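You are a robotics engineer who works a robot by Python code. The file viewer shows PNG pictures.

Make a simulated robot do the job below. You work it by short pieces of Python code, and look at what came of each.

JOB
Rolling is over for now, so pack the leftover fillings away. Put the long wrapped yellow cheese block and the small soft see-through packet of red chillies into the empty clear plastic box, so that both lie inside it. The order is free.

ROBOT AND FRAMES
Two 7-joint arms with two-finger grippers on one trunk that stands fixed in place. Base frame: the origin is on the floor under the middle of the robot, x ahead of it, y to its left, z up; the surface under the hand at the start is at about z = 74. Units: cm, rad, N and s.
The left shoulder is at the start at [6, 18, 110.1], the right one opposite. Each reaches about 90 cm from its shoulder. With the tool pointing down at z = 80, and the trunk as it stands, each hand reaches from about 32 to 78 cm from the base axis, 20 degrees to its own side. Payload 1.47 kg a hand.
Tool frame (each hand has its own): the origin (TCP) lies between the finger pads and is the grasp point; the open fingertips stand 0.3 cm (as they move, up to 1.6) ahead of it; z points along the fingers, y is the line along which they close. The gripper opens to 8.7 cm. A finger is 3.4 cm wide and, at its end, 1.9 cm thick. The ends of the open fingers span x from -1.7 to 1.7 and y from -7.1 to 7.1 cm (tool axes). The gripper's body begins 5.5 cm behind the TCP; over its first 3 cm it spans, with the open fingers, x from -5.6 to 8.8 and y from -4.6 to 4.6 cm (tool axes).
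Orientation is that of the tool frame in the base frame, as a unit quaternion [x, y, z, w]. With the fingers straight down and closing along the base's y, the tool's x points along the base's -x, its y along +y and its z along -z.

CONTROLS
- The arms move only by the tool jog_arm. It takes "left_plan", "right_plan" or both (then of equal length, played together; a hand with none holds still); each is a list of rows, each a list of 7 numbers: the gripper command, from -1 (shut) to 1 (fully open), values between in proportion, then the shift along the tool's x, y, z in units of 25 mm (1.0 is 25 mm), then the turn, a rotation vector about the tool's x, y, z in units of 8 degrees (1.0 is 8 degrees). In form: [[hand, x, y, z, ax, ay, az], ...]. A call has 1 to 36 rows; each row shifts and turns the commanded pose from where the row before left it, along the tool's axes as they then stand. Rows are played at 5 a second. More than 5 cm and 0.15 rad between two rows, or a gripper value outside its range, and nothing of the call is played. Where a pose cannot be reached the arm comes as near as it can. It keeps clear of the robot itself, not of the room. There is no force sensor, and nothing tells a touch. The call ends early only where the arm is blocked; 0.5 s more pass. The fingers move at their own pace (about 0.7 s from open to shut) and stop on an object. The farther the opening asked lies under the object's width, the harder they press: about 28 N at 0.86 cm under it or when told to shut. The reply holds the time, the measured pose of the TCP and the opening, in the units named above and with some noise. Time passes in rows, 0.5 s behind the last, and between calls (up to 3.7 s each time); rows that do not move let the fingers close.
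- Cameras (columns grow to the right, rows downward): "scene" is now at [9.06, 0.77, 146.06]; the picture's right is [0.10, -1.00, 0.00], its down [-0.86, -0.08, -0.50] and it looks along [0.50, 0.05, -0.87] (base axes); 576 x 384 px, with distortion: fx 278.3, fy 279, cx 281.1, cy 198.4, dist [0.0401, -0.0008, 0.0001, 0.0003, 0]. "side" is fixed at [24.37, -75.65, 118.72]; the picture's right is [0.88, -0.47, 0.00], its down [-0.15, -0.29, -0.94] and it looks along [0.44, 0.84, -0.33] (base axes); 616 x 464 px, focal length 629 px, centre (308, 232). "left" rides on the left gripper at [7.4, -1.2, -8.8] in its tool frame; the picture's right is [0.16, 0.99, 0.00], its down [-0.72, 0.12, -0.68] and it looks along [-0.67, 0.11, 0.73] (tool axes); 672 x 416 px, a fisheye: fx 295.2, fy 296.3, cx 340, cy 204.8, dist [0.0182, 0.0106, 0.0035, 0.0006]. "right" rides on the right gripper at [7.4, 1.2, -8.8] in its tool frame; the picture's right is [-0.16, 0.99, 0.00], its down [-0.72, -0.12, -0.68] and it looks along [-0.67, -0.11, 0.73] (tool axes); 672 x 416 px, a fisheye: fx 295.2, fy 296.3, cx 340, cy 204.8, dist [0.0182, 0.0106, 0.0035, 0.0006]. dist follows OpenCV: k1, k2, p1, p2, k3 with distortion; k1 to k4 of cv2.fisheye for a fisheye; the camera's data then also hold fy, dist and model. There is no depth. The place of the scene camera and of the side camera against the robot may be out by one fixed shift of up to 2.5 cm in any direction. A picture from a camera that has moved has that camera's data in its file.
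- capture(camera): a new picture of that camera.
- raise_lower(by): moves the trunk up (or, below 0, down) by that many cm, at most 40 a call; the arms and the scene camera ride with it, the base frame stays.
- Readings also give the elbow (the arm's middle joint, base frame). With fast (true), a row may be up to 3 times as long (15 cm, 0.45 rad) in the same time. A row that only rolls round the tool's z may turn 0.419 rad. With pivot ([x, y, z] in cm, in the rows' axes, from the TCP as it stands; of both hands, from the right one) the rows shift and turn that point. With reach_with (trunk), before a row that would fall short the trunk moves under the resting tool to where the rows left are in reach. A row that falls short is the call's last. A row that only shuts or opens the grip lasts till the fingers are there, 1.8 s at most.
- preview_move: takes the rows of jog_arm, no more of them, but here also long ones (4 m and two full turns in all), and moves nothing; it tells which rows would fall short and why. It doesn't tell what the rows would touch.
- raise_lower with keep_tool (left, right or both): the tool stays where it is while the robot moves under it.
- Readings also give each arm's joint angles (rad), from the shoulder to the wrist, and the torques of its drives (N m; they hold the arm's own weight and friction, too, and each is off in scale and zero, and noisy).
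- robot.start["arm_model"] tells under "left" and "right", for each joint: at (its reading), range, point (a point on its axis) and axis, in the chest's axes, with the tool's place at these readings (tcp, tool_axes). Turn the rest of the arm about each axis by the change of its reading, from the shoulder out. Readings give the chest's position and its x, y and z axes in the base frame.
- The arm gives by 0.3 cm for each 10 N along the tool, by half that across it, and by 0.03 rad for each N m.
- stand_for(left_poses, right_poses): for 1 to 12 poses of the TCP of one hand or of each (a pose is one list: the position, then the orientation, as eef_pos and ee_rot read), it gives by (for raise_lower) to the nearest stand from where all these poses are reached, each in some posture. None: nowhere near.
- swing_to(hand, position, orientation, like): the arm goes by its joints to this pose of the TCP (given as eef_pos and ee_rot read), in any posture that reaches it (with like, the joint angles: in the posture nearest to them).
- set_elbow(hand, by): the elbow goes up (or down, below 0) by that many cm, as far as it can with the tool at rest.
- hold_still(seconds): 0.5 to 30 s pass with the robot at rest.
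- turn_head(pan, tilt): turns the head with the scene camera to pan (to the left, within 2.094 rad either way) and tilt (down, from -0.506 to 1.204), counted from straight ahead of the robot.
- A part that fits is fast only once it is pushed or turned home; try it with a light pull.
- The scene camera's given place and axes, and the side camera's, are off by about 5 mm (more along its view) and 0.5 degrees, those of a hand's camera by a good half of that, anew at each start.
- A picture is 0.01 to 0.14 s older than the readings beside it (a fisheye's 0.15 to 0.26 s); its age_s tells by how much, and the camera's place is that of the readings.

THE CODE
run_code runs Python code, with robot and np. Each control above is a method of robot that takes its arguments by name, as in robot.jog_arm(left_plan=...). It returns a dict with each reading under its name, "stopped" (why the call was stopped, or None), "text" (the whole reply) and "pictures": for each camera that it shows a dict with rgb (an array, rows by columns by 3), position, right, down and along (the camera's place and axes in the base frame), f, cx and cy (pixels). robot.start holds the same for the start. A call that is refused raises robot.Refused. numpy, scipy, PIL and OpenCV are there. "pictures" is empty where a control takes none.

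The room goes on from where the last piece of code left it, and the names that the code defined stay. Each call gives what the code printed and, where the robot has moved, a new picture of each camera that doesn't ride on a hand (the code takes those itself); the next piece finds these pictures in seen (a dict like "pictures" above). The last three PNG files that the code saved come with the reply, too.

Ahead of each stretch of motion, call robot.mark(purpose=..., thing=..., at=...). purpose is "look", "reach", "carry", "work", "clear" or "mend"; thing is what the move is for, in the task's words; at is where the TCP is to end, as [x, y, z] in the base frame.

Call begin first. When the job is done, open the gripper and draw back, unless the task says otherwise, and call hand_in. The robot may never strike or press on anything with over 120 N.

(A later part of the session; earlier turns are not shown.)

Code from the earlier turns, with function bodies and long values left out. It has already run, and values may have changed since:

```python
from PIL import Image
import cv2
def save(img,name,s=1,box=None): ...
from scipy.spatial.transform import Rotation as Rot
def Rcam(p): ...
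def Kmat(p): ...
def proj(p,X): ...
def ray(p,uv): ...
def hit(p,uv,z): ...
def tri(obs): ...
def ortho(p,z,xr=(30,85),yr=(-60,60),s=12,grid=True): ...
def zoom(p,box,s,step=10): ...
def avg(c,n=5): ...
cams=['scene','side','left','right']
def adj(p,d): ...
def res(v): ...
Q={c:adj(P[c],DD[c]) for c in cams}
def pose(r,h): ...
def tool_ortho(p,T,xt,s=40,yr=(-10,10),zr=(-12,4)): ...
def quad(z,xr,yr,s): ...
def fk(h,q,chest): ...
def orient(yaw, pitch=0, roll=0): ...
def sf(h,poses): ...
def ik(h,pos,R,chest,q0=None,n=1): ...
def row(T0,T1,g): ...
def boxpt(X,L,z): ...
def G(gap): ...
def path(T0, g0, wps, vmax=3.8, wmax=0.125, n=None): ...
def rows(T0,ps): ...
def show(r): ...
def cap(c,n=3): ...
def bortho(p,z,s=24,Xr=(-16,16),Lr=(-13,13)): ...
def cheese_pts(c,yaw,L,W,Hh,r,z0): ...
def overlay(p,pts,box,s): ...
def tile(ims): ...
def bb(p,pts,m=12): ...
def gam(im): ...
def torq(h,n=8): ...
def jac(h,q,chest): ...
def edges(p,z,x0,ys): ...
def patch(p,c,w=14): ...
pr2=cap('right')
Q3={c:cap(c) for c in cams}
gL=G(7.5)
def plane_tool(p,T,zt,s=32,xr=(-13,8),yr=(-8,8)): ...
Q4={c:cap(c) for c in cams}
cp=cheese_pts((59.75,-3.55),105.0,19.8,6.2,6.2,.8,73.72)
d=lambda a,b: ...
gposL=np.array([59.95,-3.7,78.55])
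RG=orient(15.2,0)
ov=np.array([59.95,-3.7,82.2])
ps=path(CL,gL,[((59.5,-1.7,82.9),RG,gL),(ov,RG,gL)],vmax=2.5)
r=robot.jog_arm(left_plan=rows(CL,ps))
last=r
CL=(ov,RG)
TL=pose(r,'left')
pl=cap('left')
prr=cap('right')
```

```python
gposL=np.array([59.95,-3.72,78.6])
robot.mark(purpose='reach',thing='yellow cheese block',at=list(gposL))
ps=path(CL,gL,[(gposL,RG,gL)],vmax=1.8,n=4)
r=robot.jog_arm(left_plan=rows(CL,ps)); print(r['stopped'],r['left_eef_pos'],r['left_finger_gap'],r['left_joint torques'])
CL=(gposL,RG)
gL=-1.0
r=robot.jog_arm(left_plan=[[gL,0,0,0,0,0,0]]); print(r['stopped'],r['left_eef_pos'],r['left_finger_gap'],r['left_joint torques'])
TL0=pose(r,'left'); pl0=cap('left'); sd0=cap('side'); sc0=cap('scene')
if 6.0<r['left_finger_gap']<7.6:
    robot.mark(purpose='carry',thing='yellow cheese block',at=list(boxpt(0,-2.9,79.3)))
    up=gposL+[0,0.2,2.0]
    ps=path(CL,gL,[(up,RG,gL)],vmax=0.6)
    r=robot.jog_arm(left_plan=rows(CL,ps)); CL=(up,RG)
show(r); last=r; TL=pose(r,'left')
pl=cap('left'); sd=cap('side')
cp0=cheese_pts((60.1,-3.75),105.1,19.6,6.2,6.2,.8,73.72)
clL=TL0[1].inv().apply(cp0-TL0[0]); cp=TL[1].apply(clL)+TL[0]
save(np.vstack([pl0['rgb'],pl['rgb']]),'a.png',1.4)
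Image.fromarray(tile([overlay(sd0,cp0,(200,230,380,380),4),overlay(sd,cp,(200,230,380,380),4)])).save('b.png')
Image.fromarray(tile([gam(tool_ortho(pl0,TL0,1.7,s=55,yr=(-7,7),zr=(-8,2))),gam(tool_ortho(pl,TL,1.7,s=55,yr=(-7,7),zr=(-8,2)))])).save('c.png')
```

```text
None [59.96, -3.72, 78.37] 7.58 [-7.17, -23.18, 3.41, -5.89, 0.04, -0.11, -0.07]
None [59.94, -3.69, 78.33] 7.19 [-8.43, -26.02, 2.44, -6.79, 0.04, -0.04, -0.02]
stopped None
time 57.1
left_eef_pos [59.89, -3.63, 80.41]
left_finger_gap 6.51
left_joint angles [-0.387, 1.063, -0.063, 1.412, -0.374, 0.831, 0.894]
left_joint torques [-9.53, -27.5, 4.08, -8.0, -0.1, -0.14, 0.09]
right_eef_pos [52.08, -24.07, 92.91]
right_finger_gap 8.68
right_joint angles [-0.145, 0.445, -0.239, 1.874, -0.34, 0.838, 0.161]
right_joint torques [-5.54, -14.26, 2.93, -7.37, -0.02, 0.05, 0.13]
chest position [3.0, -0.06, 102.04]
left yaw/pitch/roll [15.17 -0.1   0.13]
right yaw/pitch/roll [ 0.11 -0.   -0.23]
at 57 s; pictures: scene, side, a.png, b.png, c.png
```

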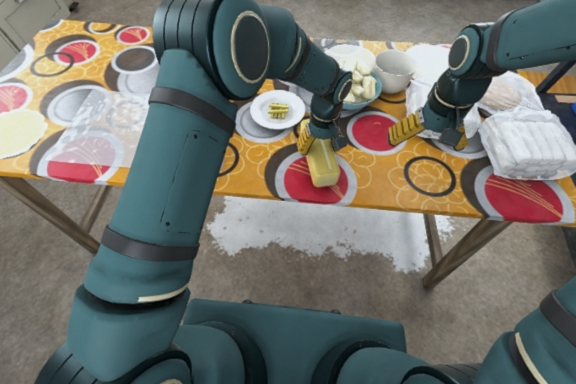

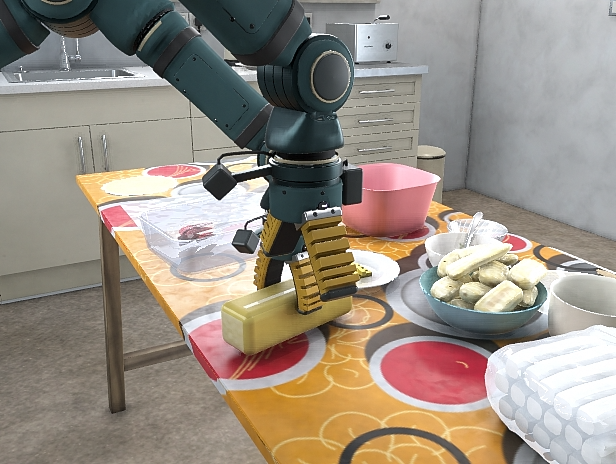

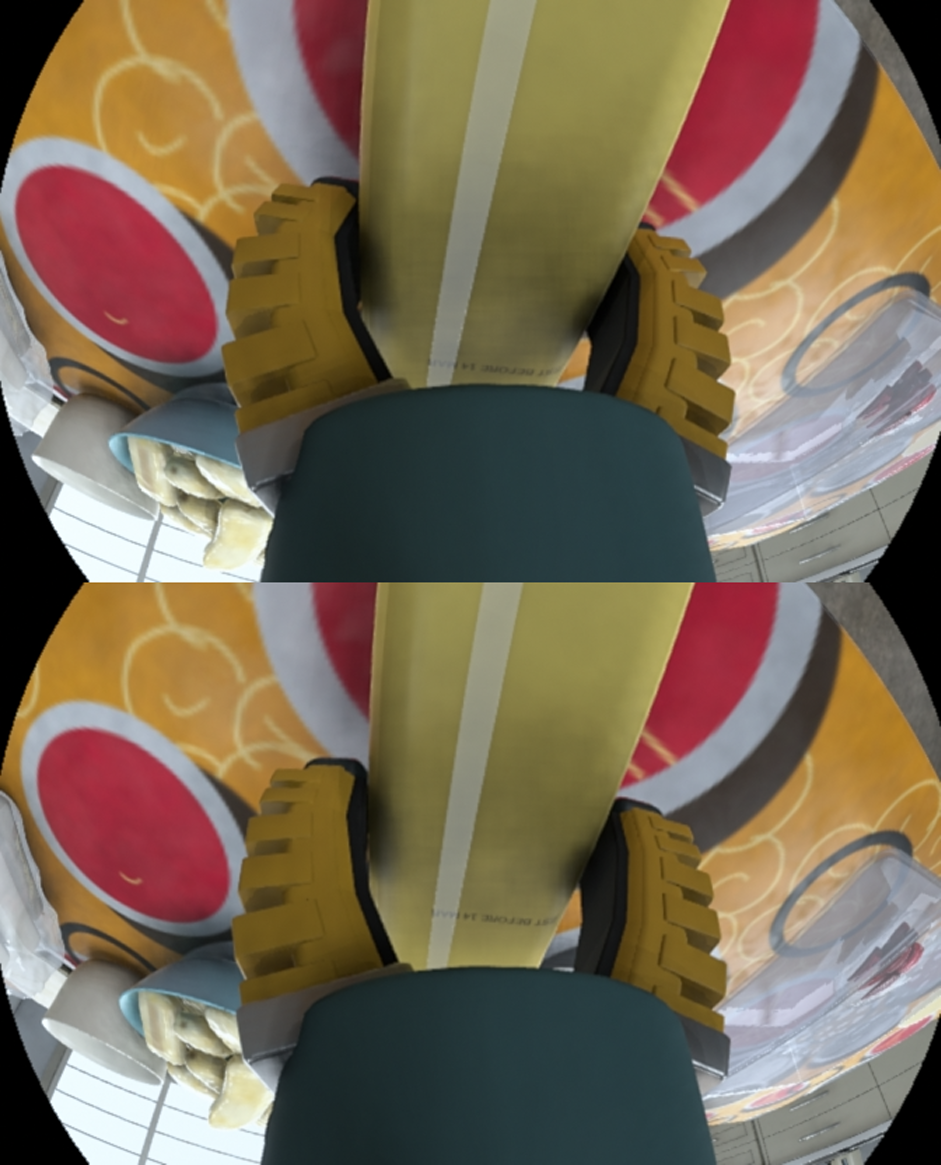

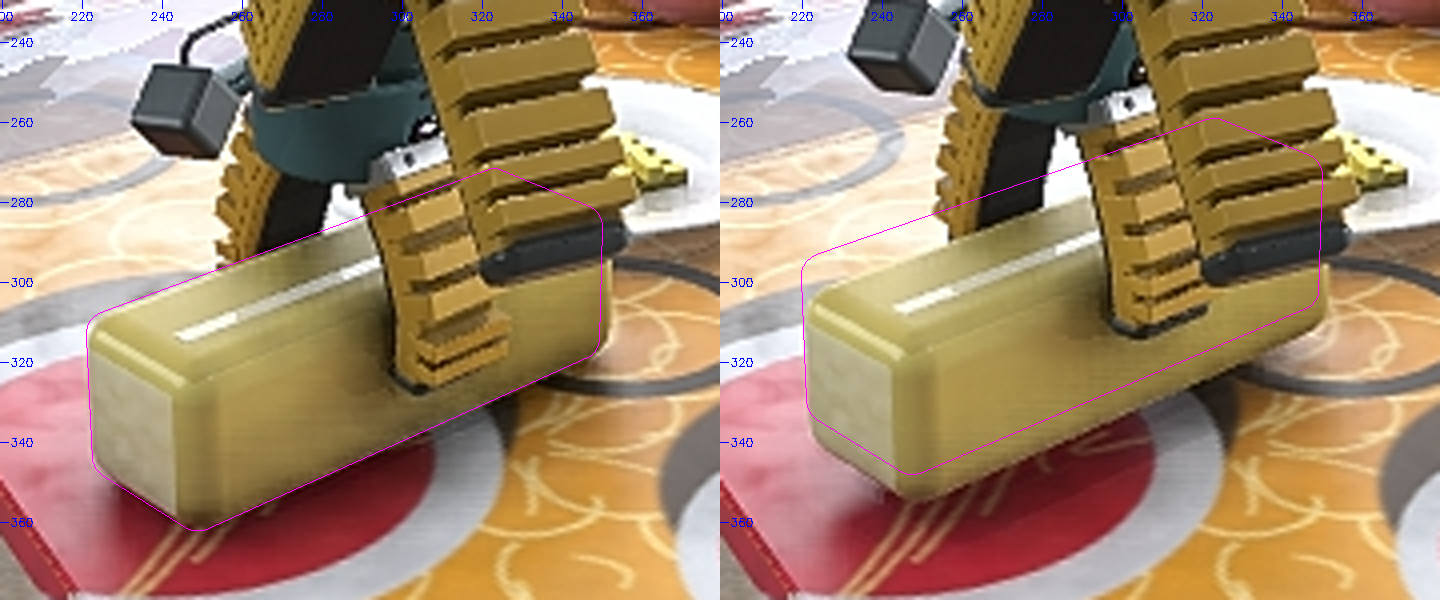

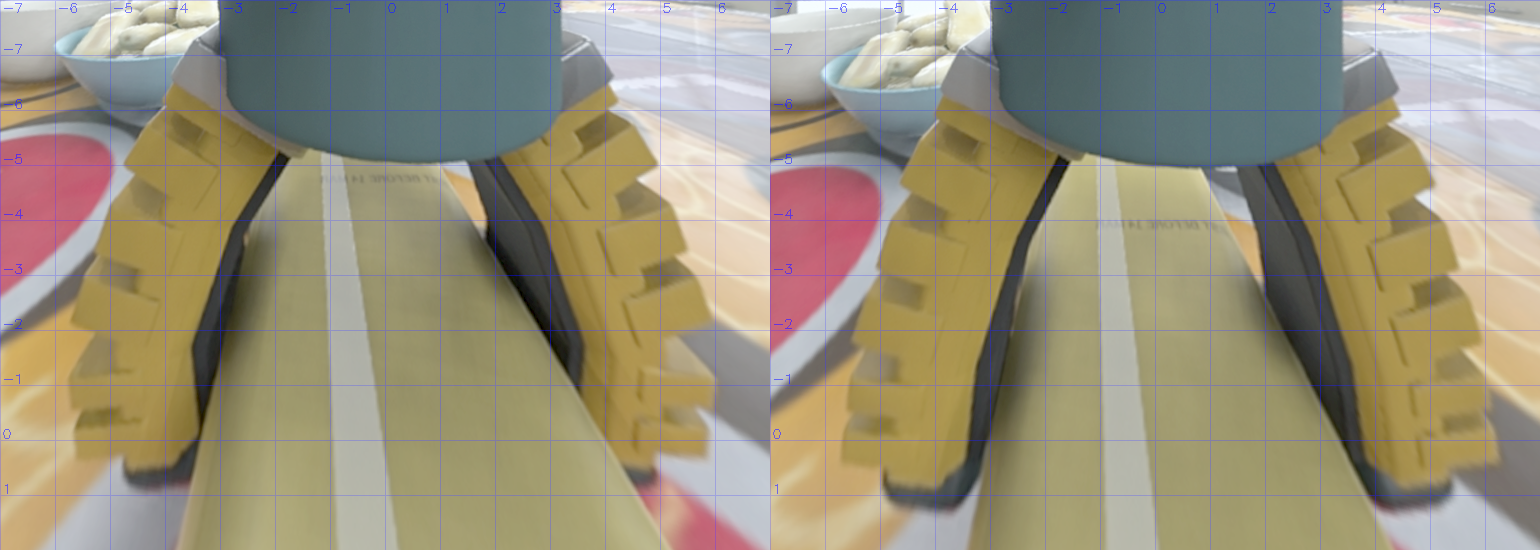

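```python
def smooth(T0,g,wps,n):
    # same curve as path(), with a sine-shaped speed profile
    dense=[(np.array(T0[0],float),T0[1],g)]+path(T0,g,wps,n=400)
    d=np.r_[0,np.cumsum([np.linalg.norm(b[0]-a[0])+10*(b[1]*a[1].inv()).magnitude()+1e-9 for a,b in zip(dense,dense[1:])])]
    t=(1-np.cos(np.pi*np.arange(1,n+1)/n))/2*d[-1]
    Pp=np.array([p for p,_,_ in dense]); rv=np.array([(R*T0[1].inv()).as_rotvec() for _,R,_ in dense])
    return [(np.array([np.interp(s,d,Pp[:,k]) for k in range(3)]),Rot.from_rotvec([np.interp(s,d,rv[:,k]) for k in range(3)])*T0[1],g) for s in t]
def slip(pa,pb):
    out=[]
    for (u,v,w,h) in [(300,225,100,26),(320,10,70,60)]:
        a=cv2.cvtColor(pa['rgb'],cv2.COLOR_RGB2GRAY)[v:v+h,u:u+w].astype(np.float32); b=cv2.cvtColor(pb['rgb'],cv2.COLOR_RGB2GRAY)[v:v+h,u:u+w].astype(np.float32)
        try: out.append(cv2.findTransformECC(a,b,np.eye(2,3,dtype=np.float32),cv2.MOTION_TRANSLATION)[1][:,2])
        except Exception: out.append(None)
    return out
plA=pl
up=CL[0]+[0,1.5,2.3]
ps=smooth(CL,gL,[(up,RG,gL)],5)
r=robot.jog_arm(left_plan=rows(CL,ps)); CL=(up,RG)
show(r); last=r; TL=pose(r,'left')
pl=cap('left'); sd=cap('side')
print(slip(plA,pl))
save(np.vstack([plA['rgb'],pl['rgb']]),'a.png',1.4)
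clL=clL+[0,0,1.1]; cp=TL[1].apply(clL)+TL[0]
Image.fromarray(overlay(sd,cp,(190,220,380,380),4)).save('b.png')
```

```text
stopped None
time 58.5
left_eef_pos [59.85, -1.97, 82.81]
left_finger_gap 6.51
left_joint angles [-0.377, 1.002, -0.063, 1.443, -0.37, 0.855, 0.871]
left_joint torques [-8.71, -26.27, 4.17, -8.93, 0.0, -0.03, 0.06]
right_eef_pos [52.07, -24.06, 92.91]
right_finger_gap 8.68
right_joint angles [-0.145, 0.445, -0.239, 1.874, -0.34, 0.838, 0.161]
right_joint torques [-5.34, -14.61, 2.56, -6.62, -0.07, 0.02, 0.04]
chest position [2.99, -0.06, 102.05]
left yaw/pitch/roll [15.17 -0.1   0.13]
right yaw/pitch/roll [ 0.11 -0.   -0.23]
[array([-0.57, -0.27], dtype=float32), array([-5.89, 30.89], dtype=float32)]
at 58 s; pictures: scene, side, a.png, b.png
```

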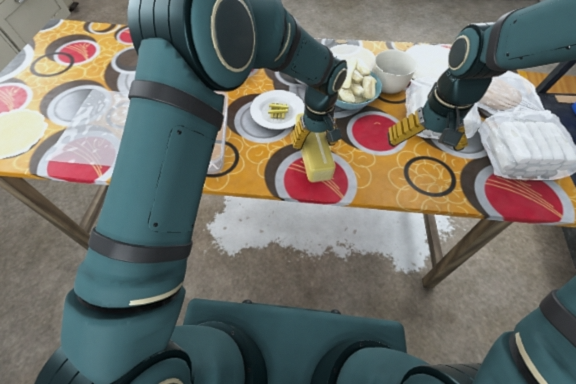

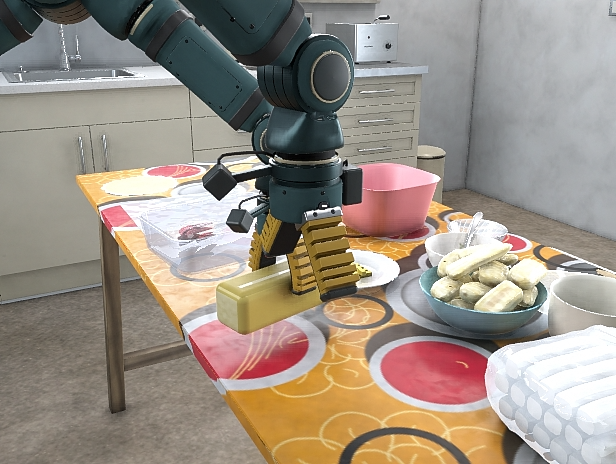

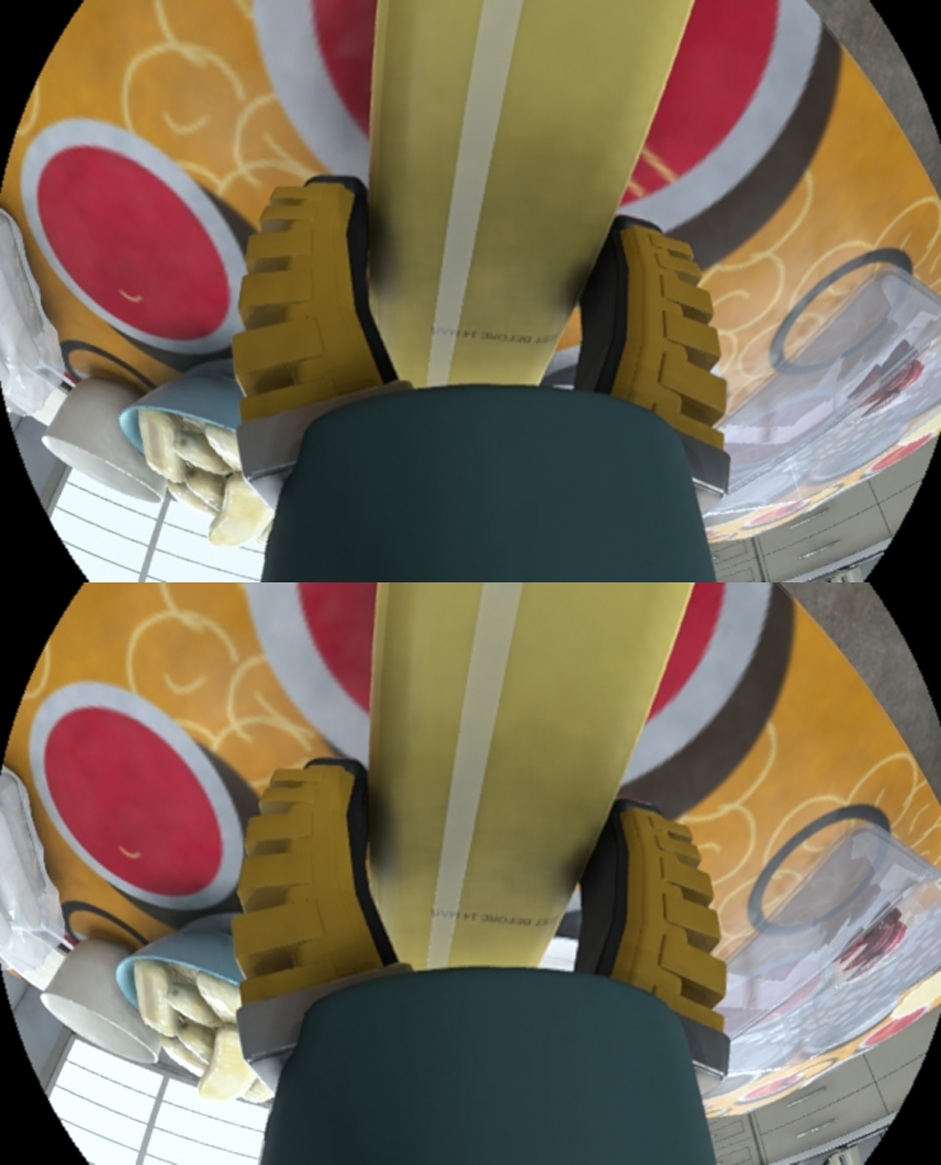

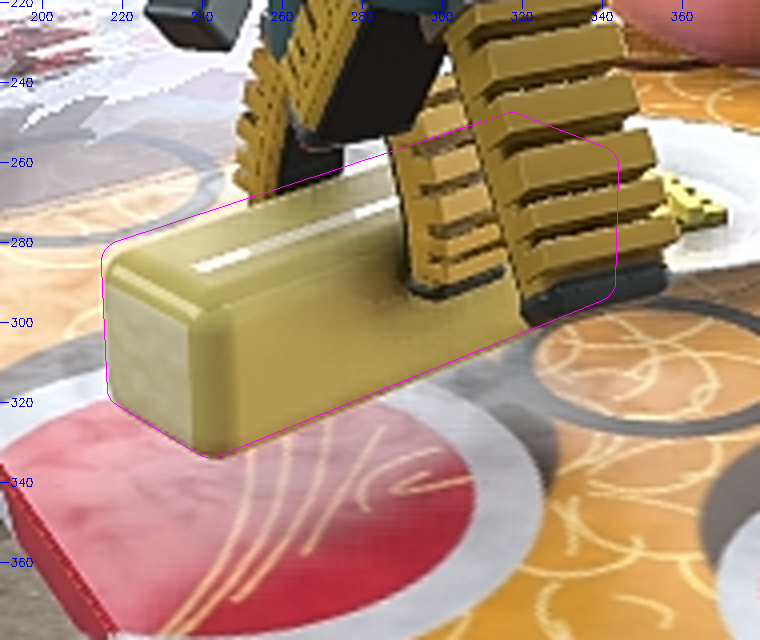

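```python
RPl=orient(12.0,0); put=boxpt(0,-2.95,79.75)
robot.mark(purpose='carry',thing='yellow cheese block',at=list(put))
ov=put+[0,0,8.0]
ps=smooth(CL,gL,[((60.3,5,86.2),orient(14.6,0),gL),((61.5,14.5,87.9),orient(13.6,0),gL),(ov,RPl,gL)],20)
print(put,robot.preview_move(left_plan=rows(CL,ps+[(put,RPl,gL)]))['text'])
r=robot.jog_arm(left_plan=rows(CL,ps)); CL=(ov,RPl)
show(r); last=r; TL=pose(r,'left')
Q5={c:cap(c) for c in cams}; pl=Q5['left']
print(slip(plA,pl)[0])
cpp=RPl.apply(clL)+put
Image.fromarray(overlay(pl,cpp,(0,0,672,416),2)).save('a.png')
Image.fromarray(np.vstack([np.hstack([bortho(Q5[c],z,17) for c in ('scene','side','left')]) for z in (80.5,74.1)])).save('b.png')
Image.fromarray(overlay(Q5['side'],cpp,(110,130,330,300),5)).save('c.png')
```

```text
[63.67 30.57 79.75] every row is in reach
stopped None
time 62.9
left_eef_pos [63.71, 30.5, 87.63]
left_finger_gap 6.51
left_joint angles [0.129, 0.771, -0.075, 1.36, -0.351, 0.976, 0.22]
left_joint torques [-8.31, -27.07, 4.06, -9.47, -0.06, -0.01, -0.01]
right_eef_pos [52.09, -24.04, 92.9]
right_finger_gap 8.68
right_joint angles [-0.145, 0.445, -0.239, 1.874, -0.34, 0.838, 0.161]
right_joint torques [-5.42, -14.19, 2.27, -7.2, -0.02, 0.11, 0.07]
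chest position [3.0, -0.03, 102.04]
left yaw/pitch/roll [11.93 -0.02 -0.23]
right yaw/pitch/roll [ 0.11 -0.   -0.23]
[0.3  0.53]
at 63 s; pictures: scene, side, a.png, b.png, c.png
```

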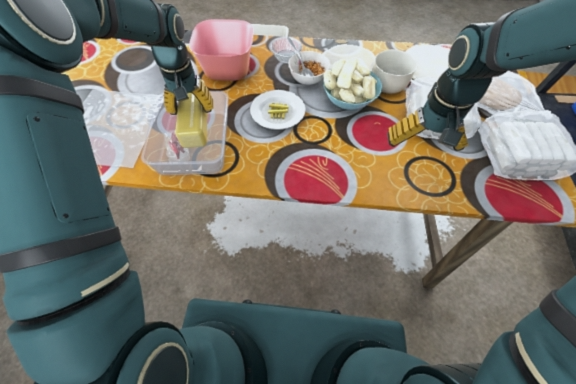

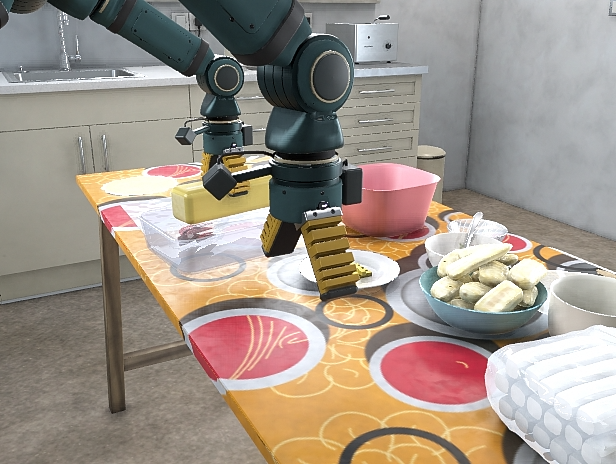

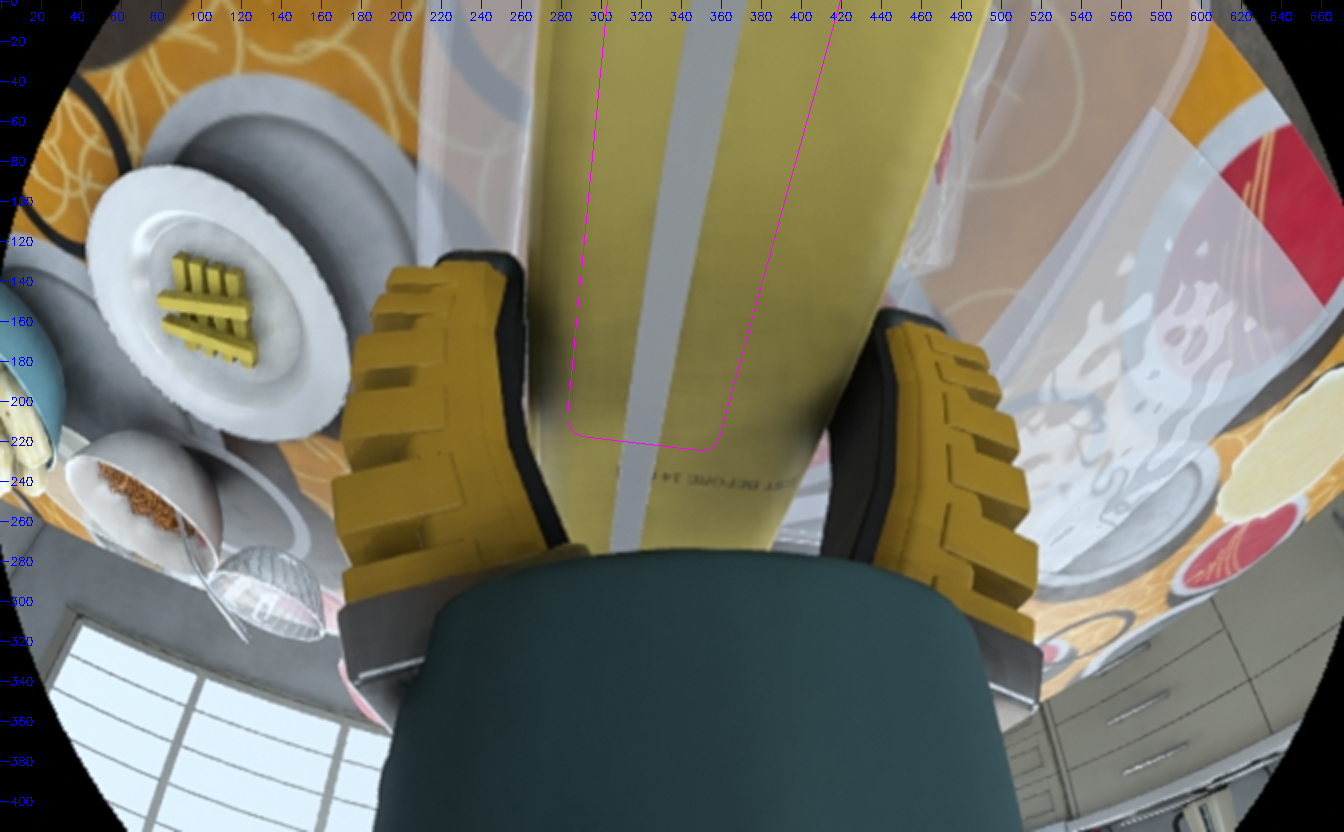

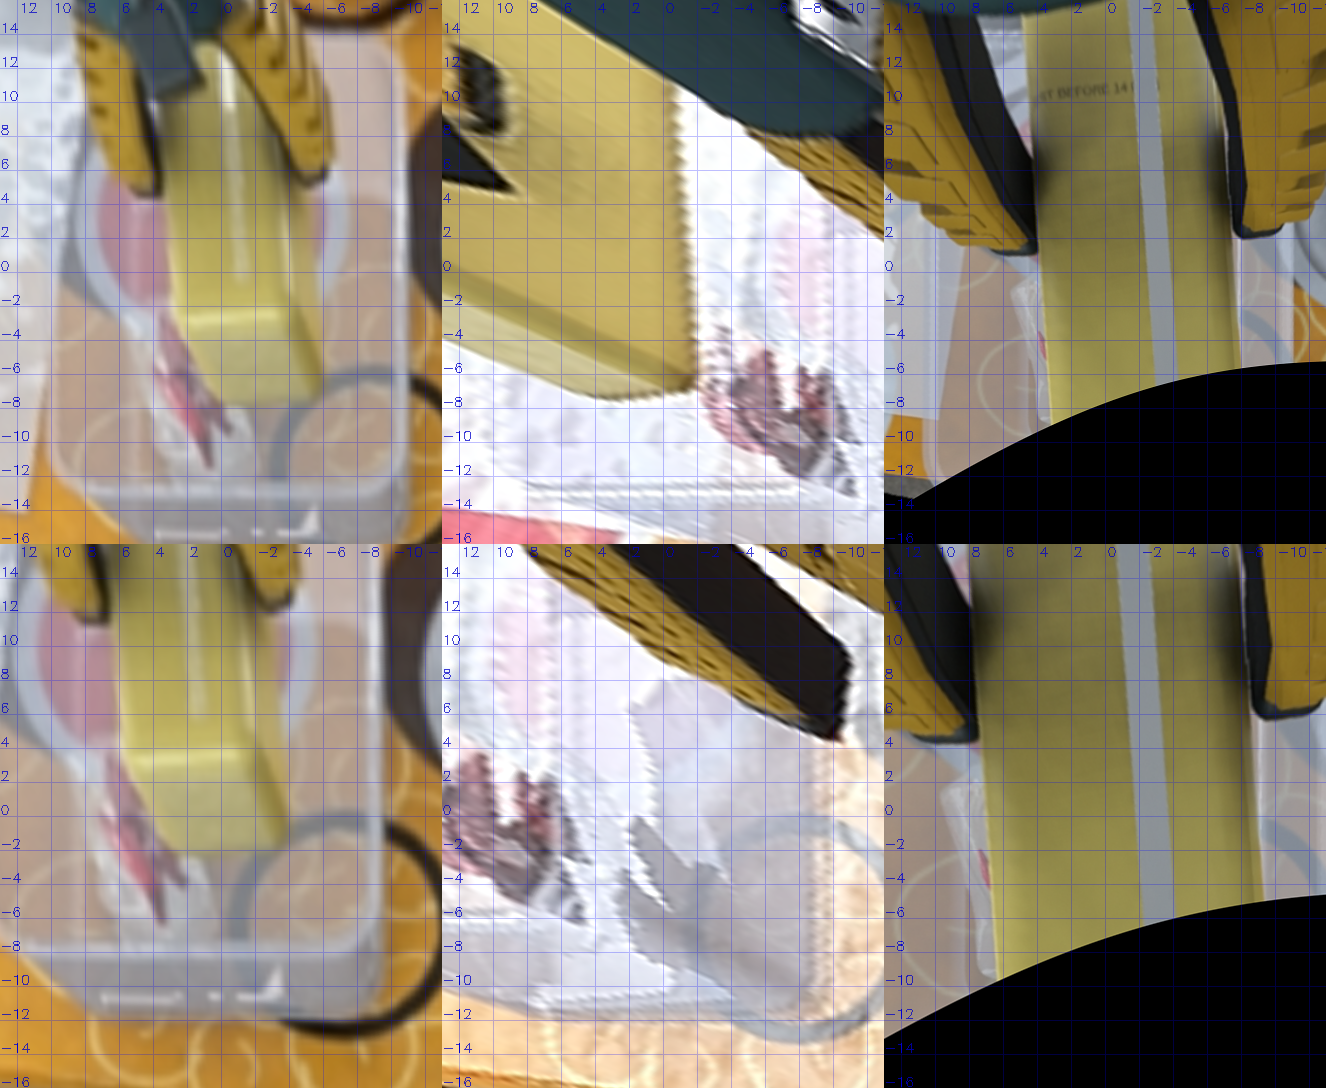

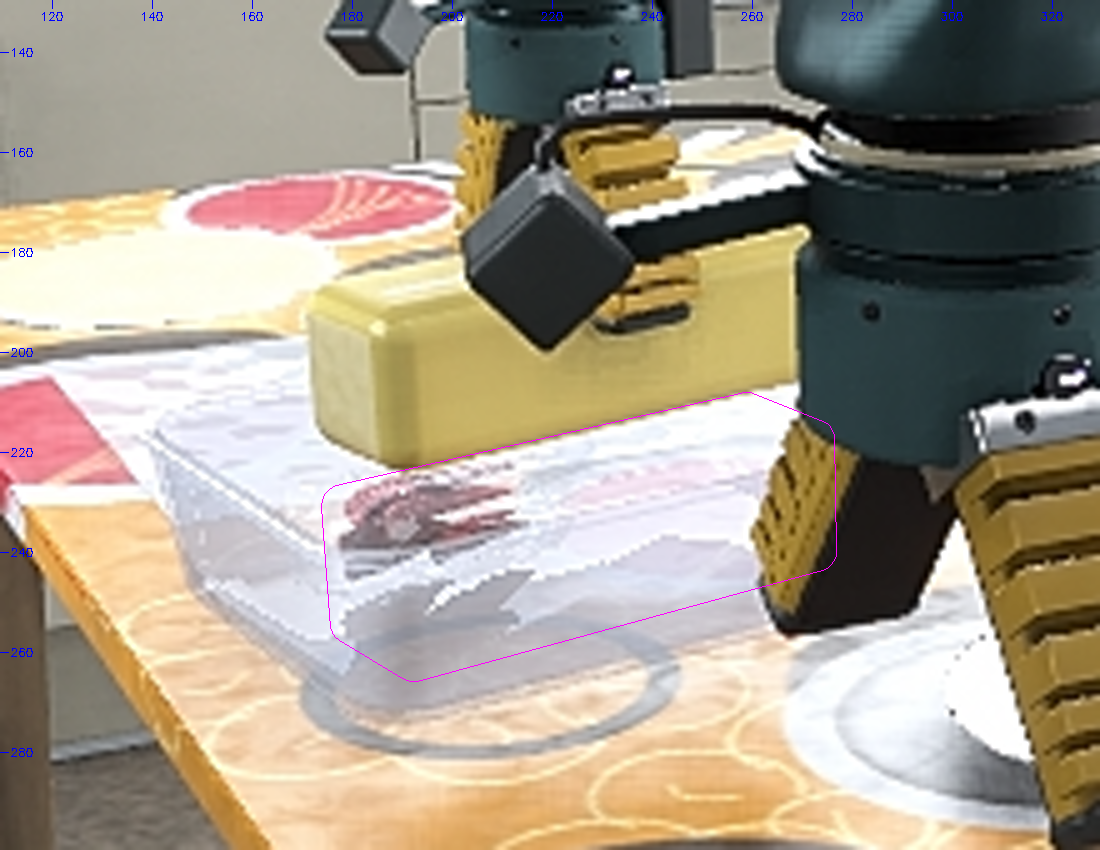

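```python
robot.mark(purpose='carry',thing='yellow cheese block',at=list(put))
put=boxpt(0,-2.9,79.65)
ps=smooth(CL,gL,[(put,RPl,gL)],10)
r=robot.jog_arm(left_plan=rows(CL,ps)); CL=(put,RPl)
show(r); last=r; TL=pose(r,'left')
Q6={c:cap(c) for c in cams}; pl=Q6['left']
print(slip(plA,pl)[0])
save(pl['rgb'],'a.png',2)
Image.fromarray(tile([gam(tool_ortho(pl,TL,1.7,s=40,yr=(-9,9),zr=(-8,3))),zoom(Q6['scene'],(130,70,250,190),6)])).save('b.png')
Image.fromarray(overlay(Q6['side'],TL[1].apply(clL)+TL[0],(110,150,330,300),5)).save('c.png')
```

```text
stopped None
time 65.2
left_eef_pos [63.55, 30.69, 79.95]
left_finger_gap 6.67
left_joint angles [0.164, 0.892, -0.094, 1.367, -0.363, 0.84, 0.227]
left_joint torques [-7.34, -23.05, 2.66, -5.68, -0.02, -0.01, 0.06]
right_eef_pos [52.05, -24.07, 92.92]
right_finger_gap 8.68
right_joint angles [-0.145, 0.445, -0.239, 1.874, -0.34, 0.838, 0.161]
right_joint torques [-5.34, -13.84, 2.89, -7.24, -0.04, 0.03, 0.03]
chest position [2.97, -0.06, 102.06]
left yaw/pitch/roll [12.06 -0.01 -0.11]
right yaw/pitch/roll [ 0.11 -0.   -0.23]
[0.27 2.06]
at 65 s; pictures: scene, side, a.png, b.png, c.png
```

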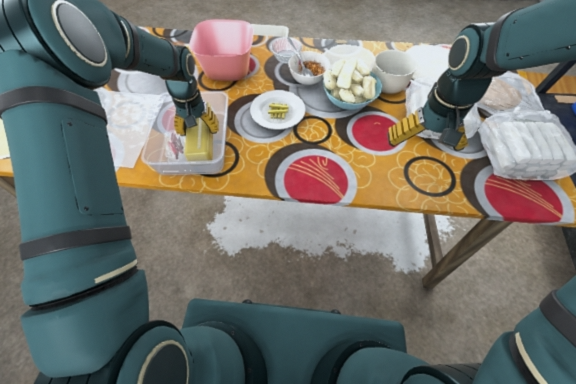

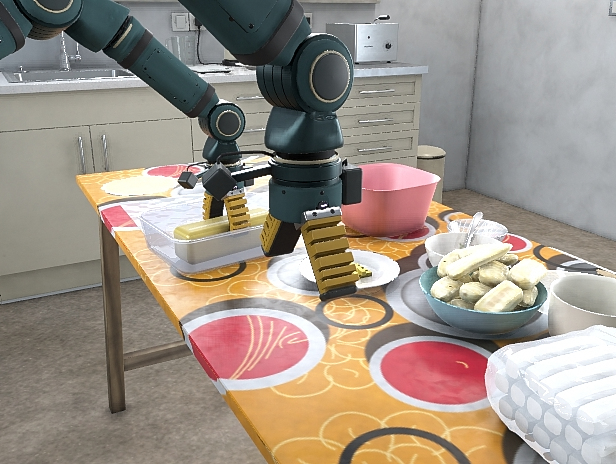

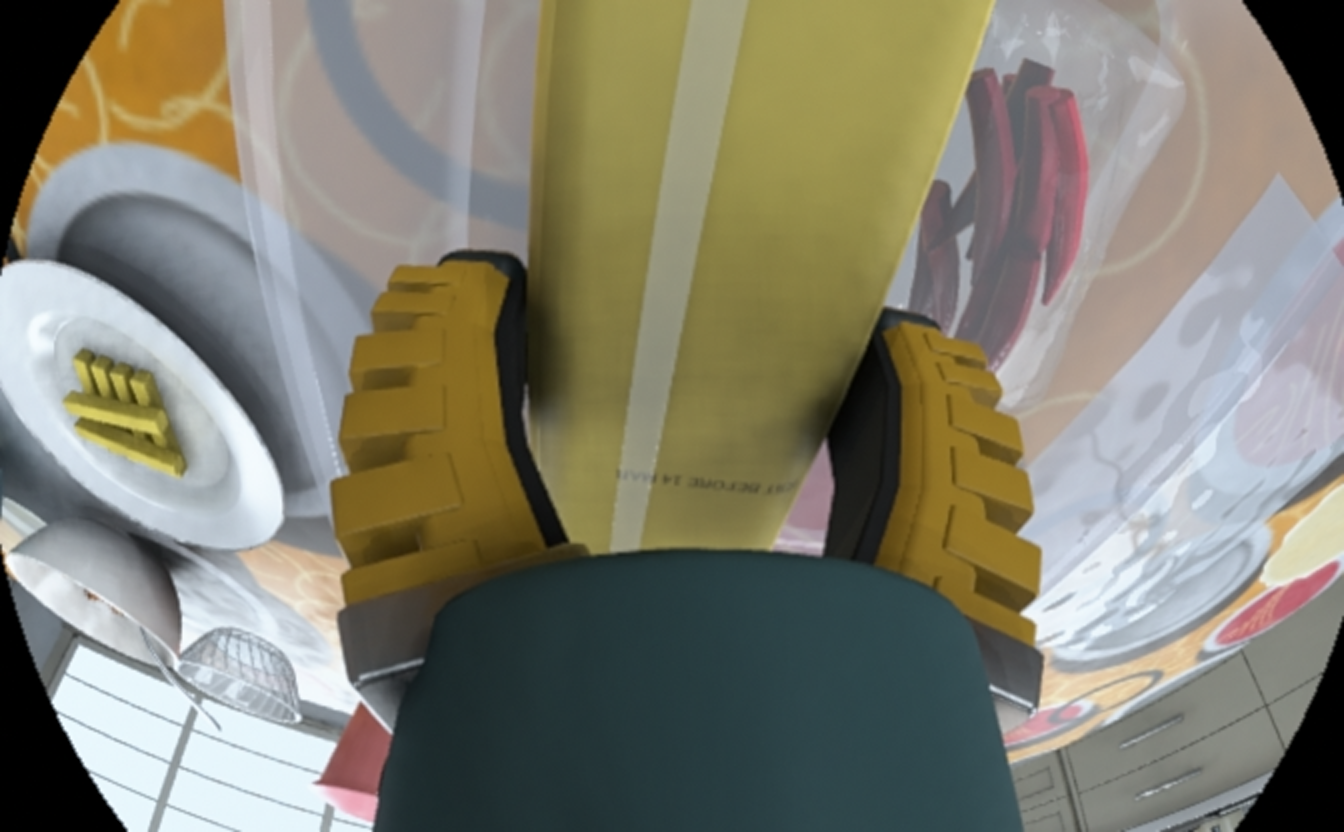

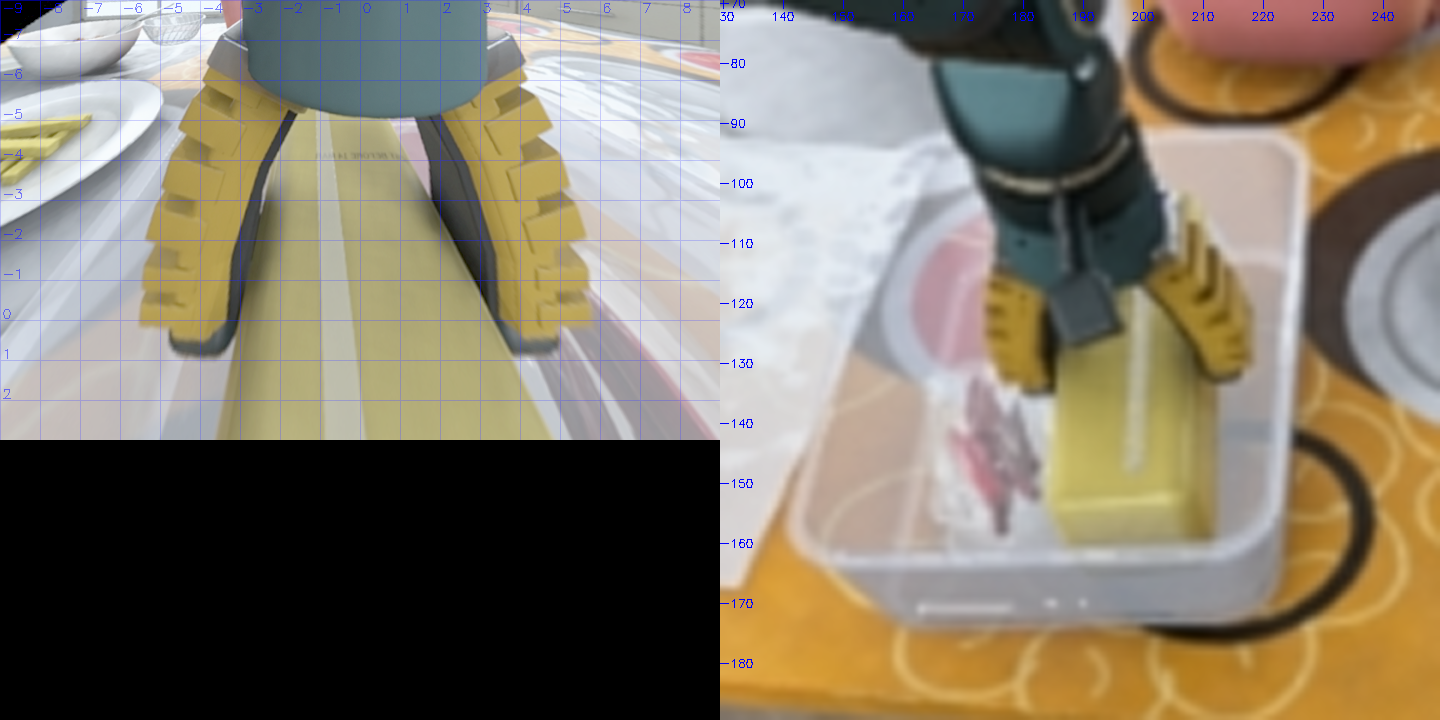

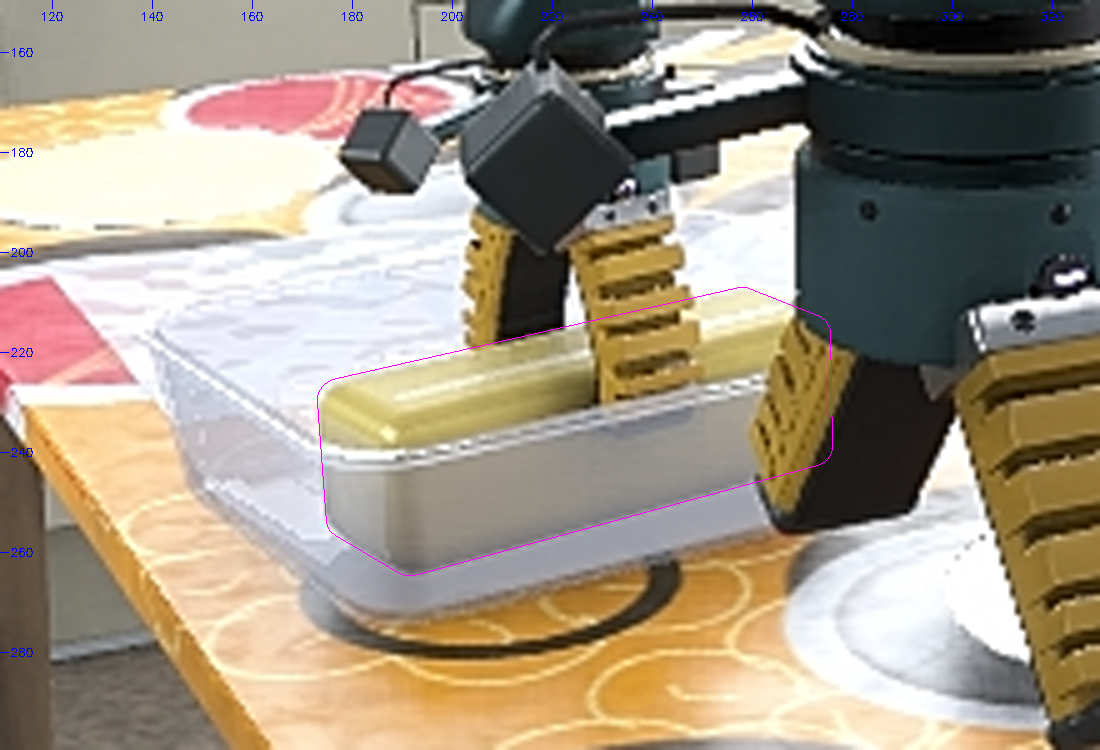

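```python
parkL=np.array([54.,33.,97.]); RKL=orient(6,0)
robot.mark(purpose='clear',thing='yellow cheese block',at=list(parkL))
gL=G(7.1)
r=robot.jog_arm(left_plan=[[gL,0,0,0,0,0,0]]); print(r['left_finger_gap'],r['left_eef_pos'],r['left_joint torques'])
if r['left_finger_gap']>7.0:
    ps=path(CL,gL,[(put+[-0.2,0.1,5],RPl,gL),(parkL,RKL,gL)],vmax=3.5)
    ps=[(p,R,1.0 if p[2]>87 else gL) for p,R,g in ps]
    r=robot.jog_arm(left_plan=rows(CL,ps)); CL=(parkL,RKL); gL=1.0
show(r); last=r; TL=pose(r,'left')
Q7={c:cap(c) for c in cams}
save(Q7['left']['rgb'],'a.png',2)
Image.fromarray(tile([bortho(Q7['left'],80.3,20),bortho(Q7['scene'],80.3,20),zoom(Q7['side'],(120,170,320,300),3,20)])).save('b.png')
Image.fromarray(np.vstack([ortho(Q['scene'],76,(44,112),(-75,75),8,False),ortho(Q7['scene'],76,(44,112),(-75,75),8,False)])).save('c.png')
```

```text
7.26 [63.5, 30.54, 79.58] [-7.51, -23.4, 2.85, -5.65, 0.08, -0.06, 0.02]
stopped None
time 68.4
left_eef_pos [53.82, 32.89, 97.04]
left_finger_gap 8.71
left_joint angles [0.152, 0.403, -0.051, 1.696, -0.387, 1.005, 0.11]
left_joint torques [-4.68, -16.76, 3.27, -6.72, 0.03, -0.07, 0.0]
right_eef_pos [52.09, -23.98, 93.0]
right_finger_gap 8.68
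right_joint angles [-0.145, 0.445, -0.239, 1.874, -0.34, 0.836, 0.161]
right_joint torques [-5.39, -14.77, 2.47, -6.84, 0.01, 0.0, 0.12]
chest position [2.92, 0.02, 102.05]
left yaw/pitch/roll [5.96 0.12 0.11]
right yaw/pitch/roll [ 0.11 -0.   -0.23]
at 68 s; pictures: scene, side, a.png, b.png, c.png
```

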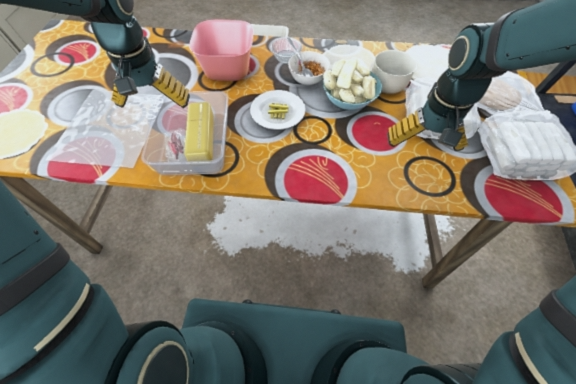

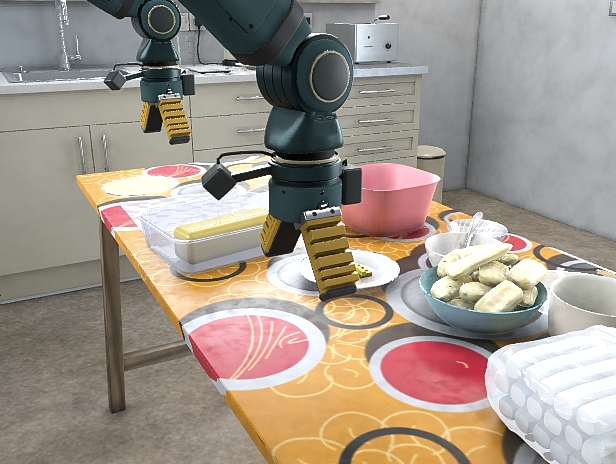

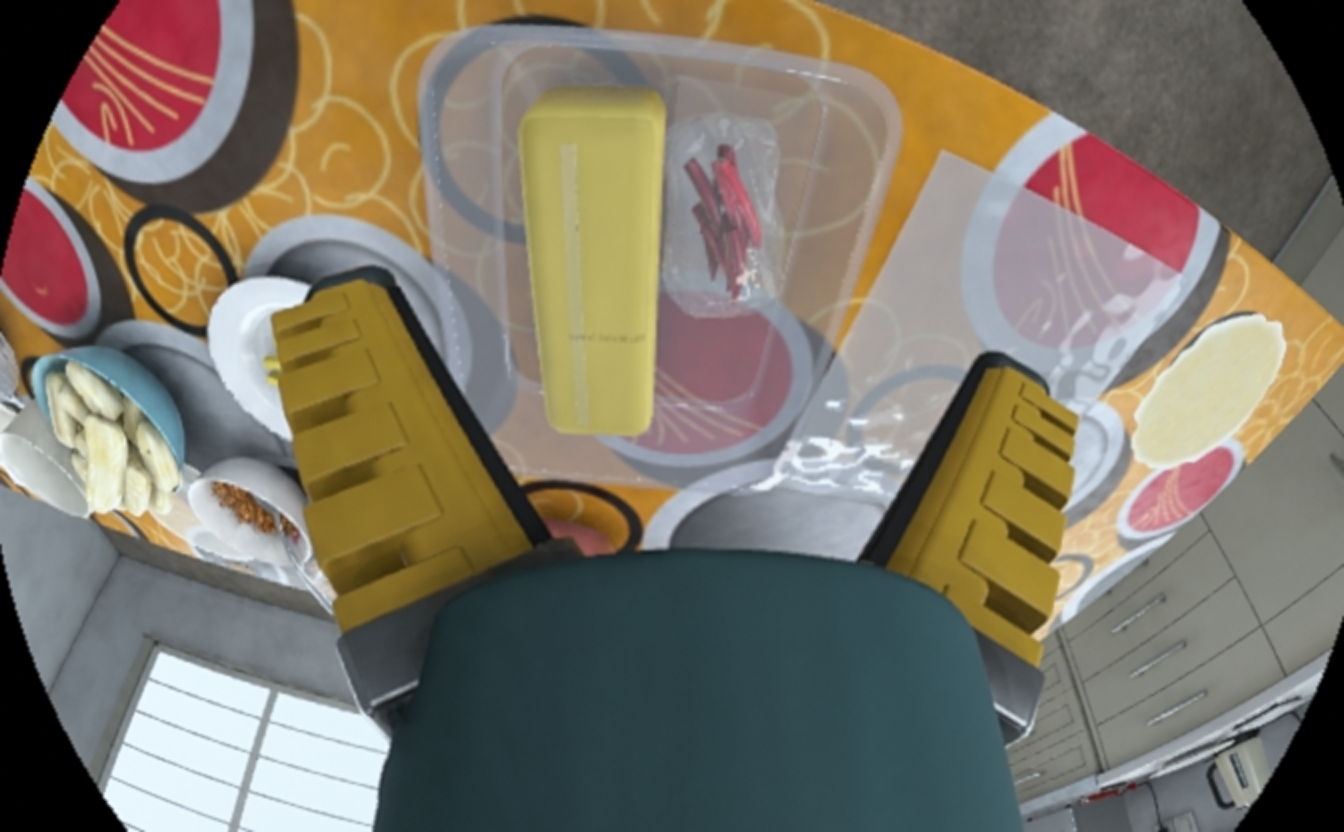

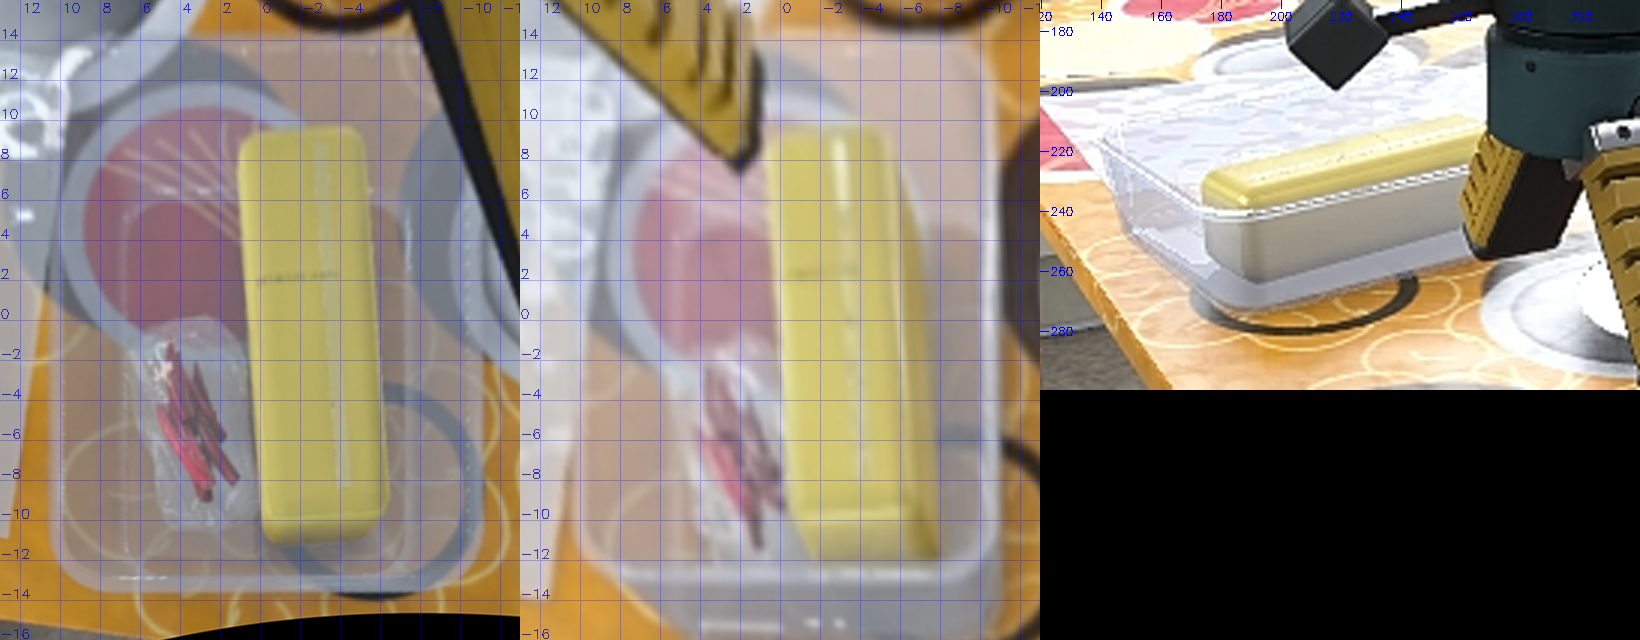

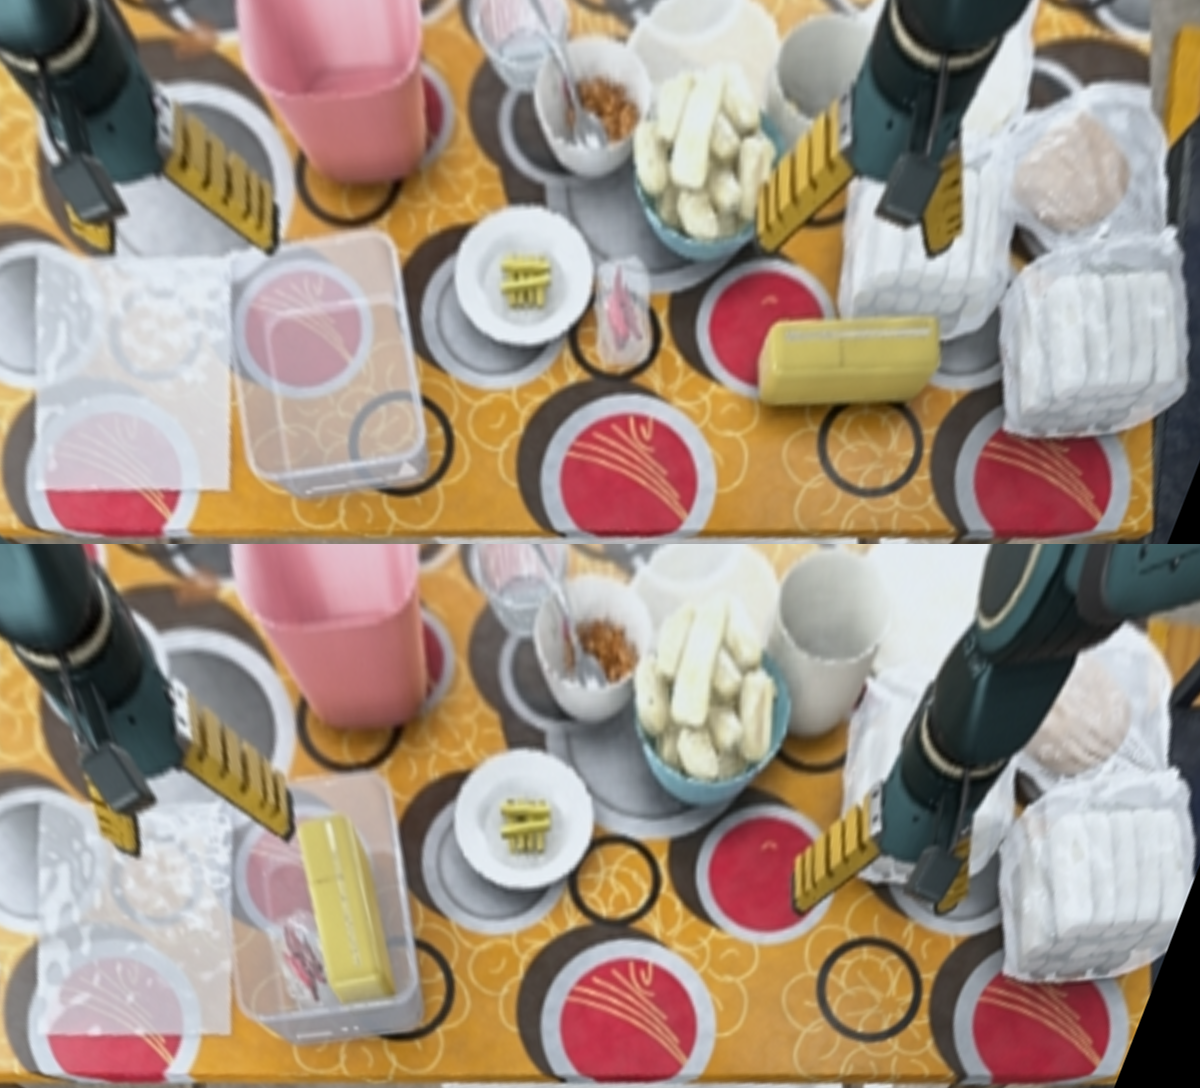

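Request:
hand_in()

```text
Handed in.
```

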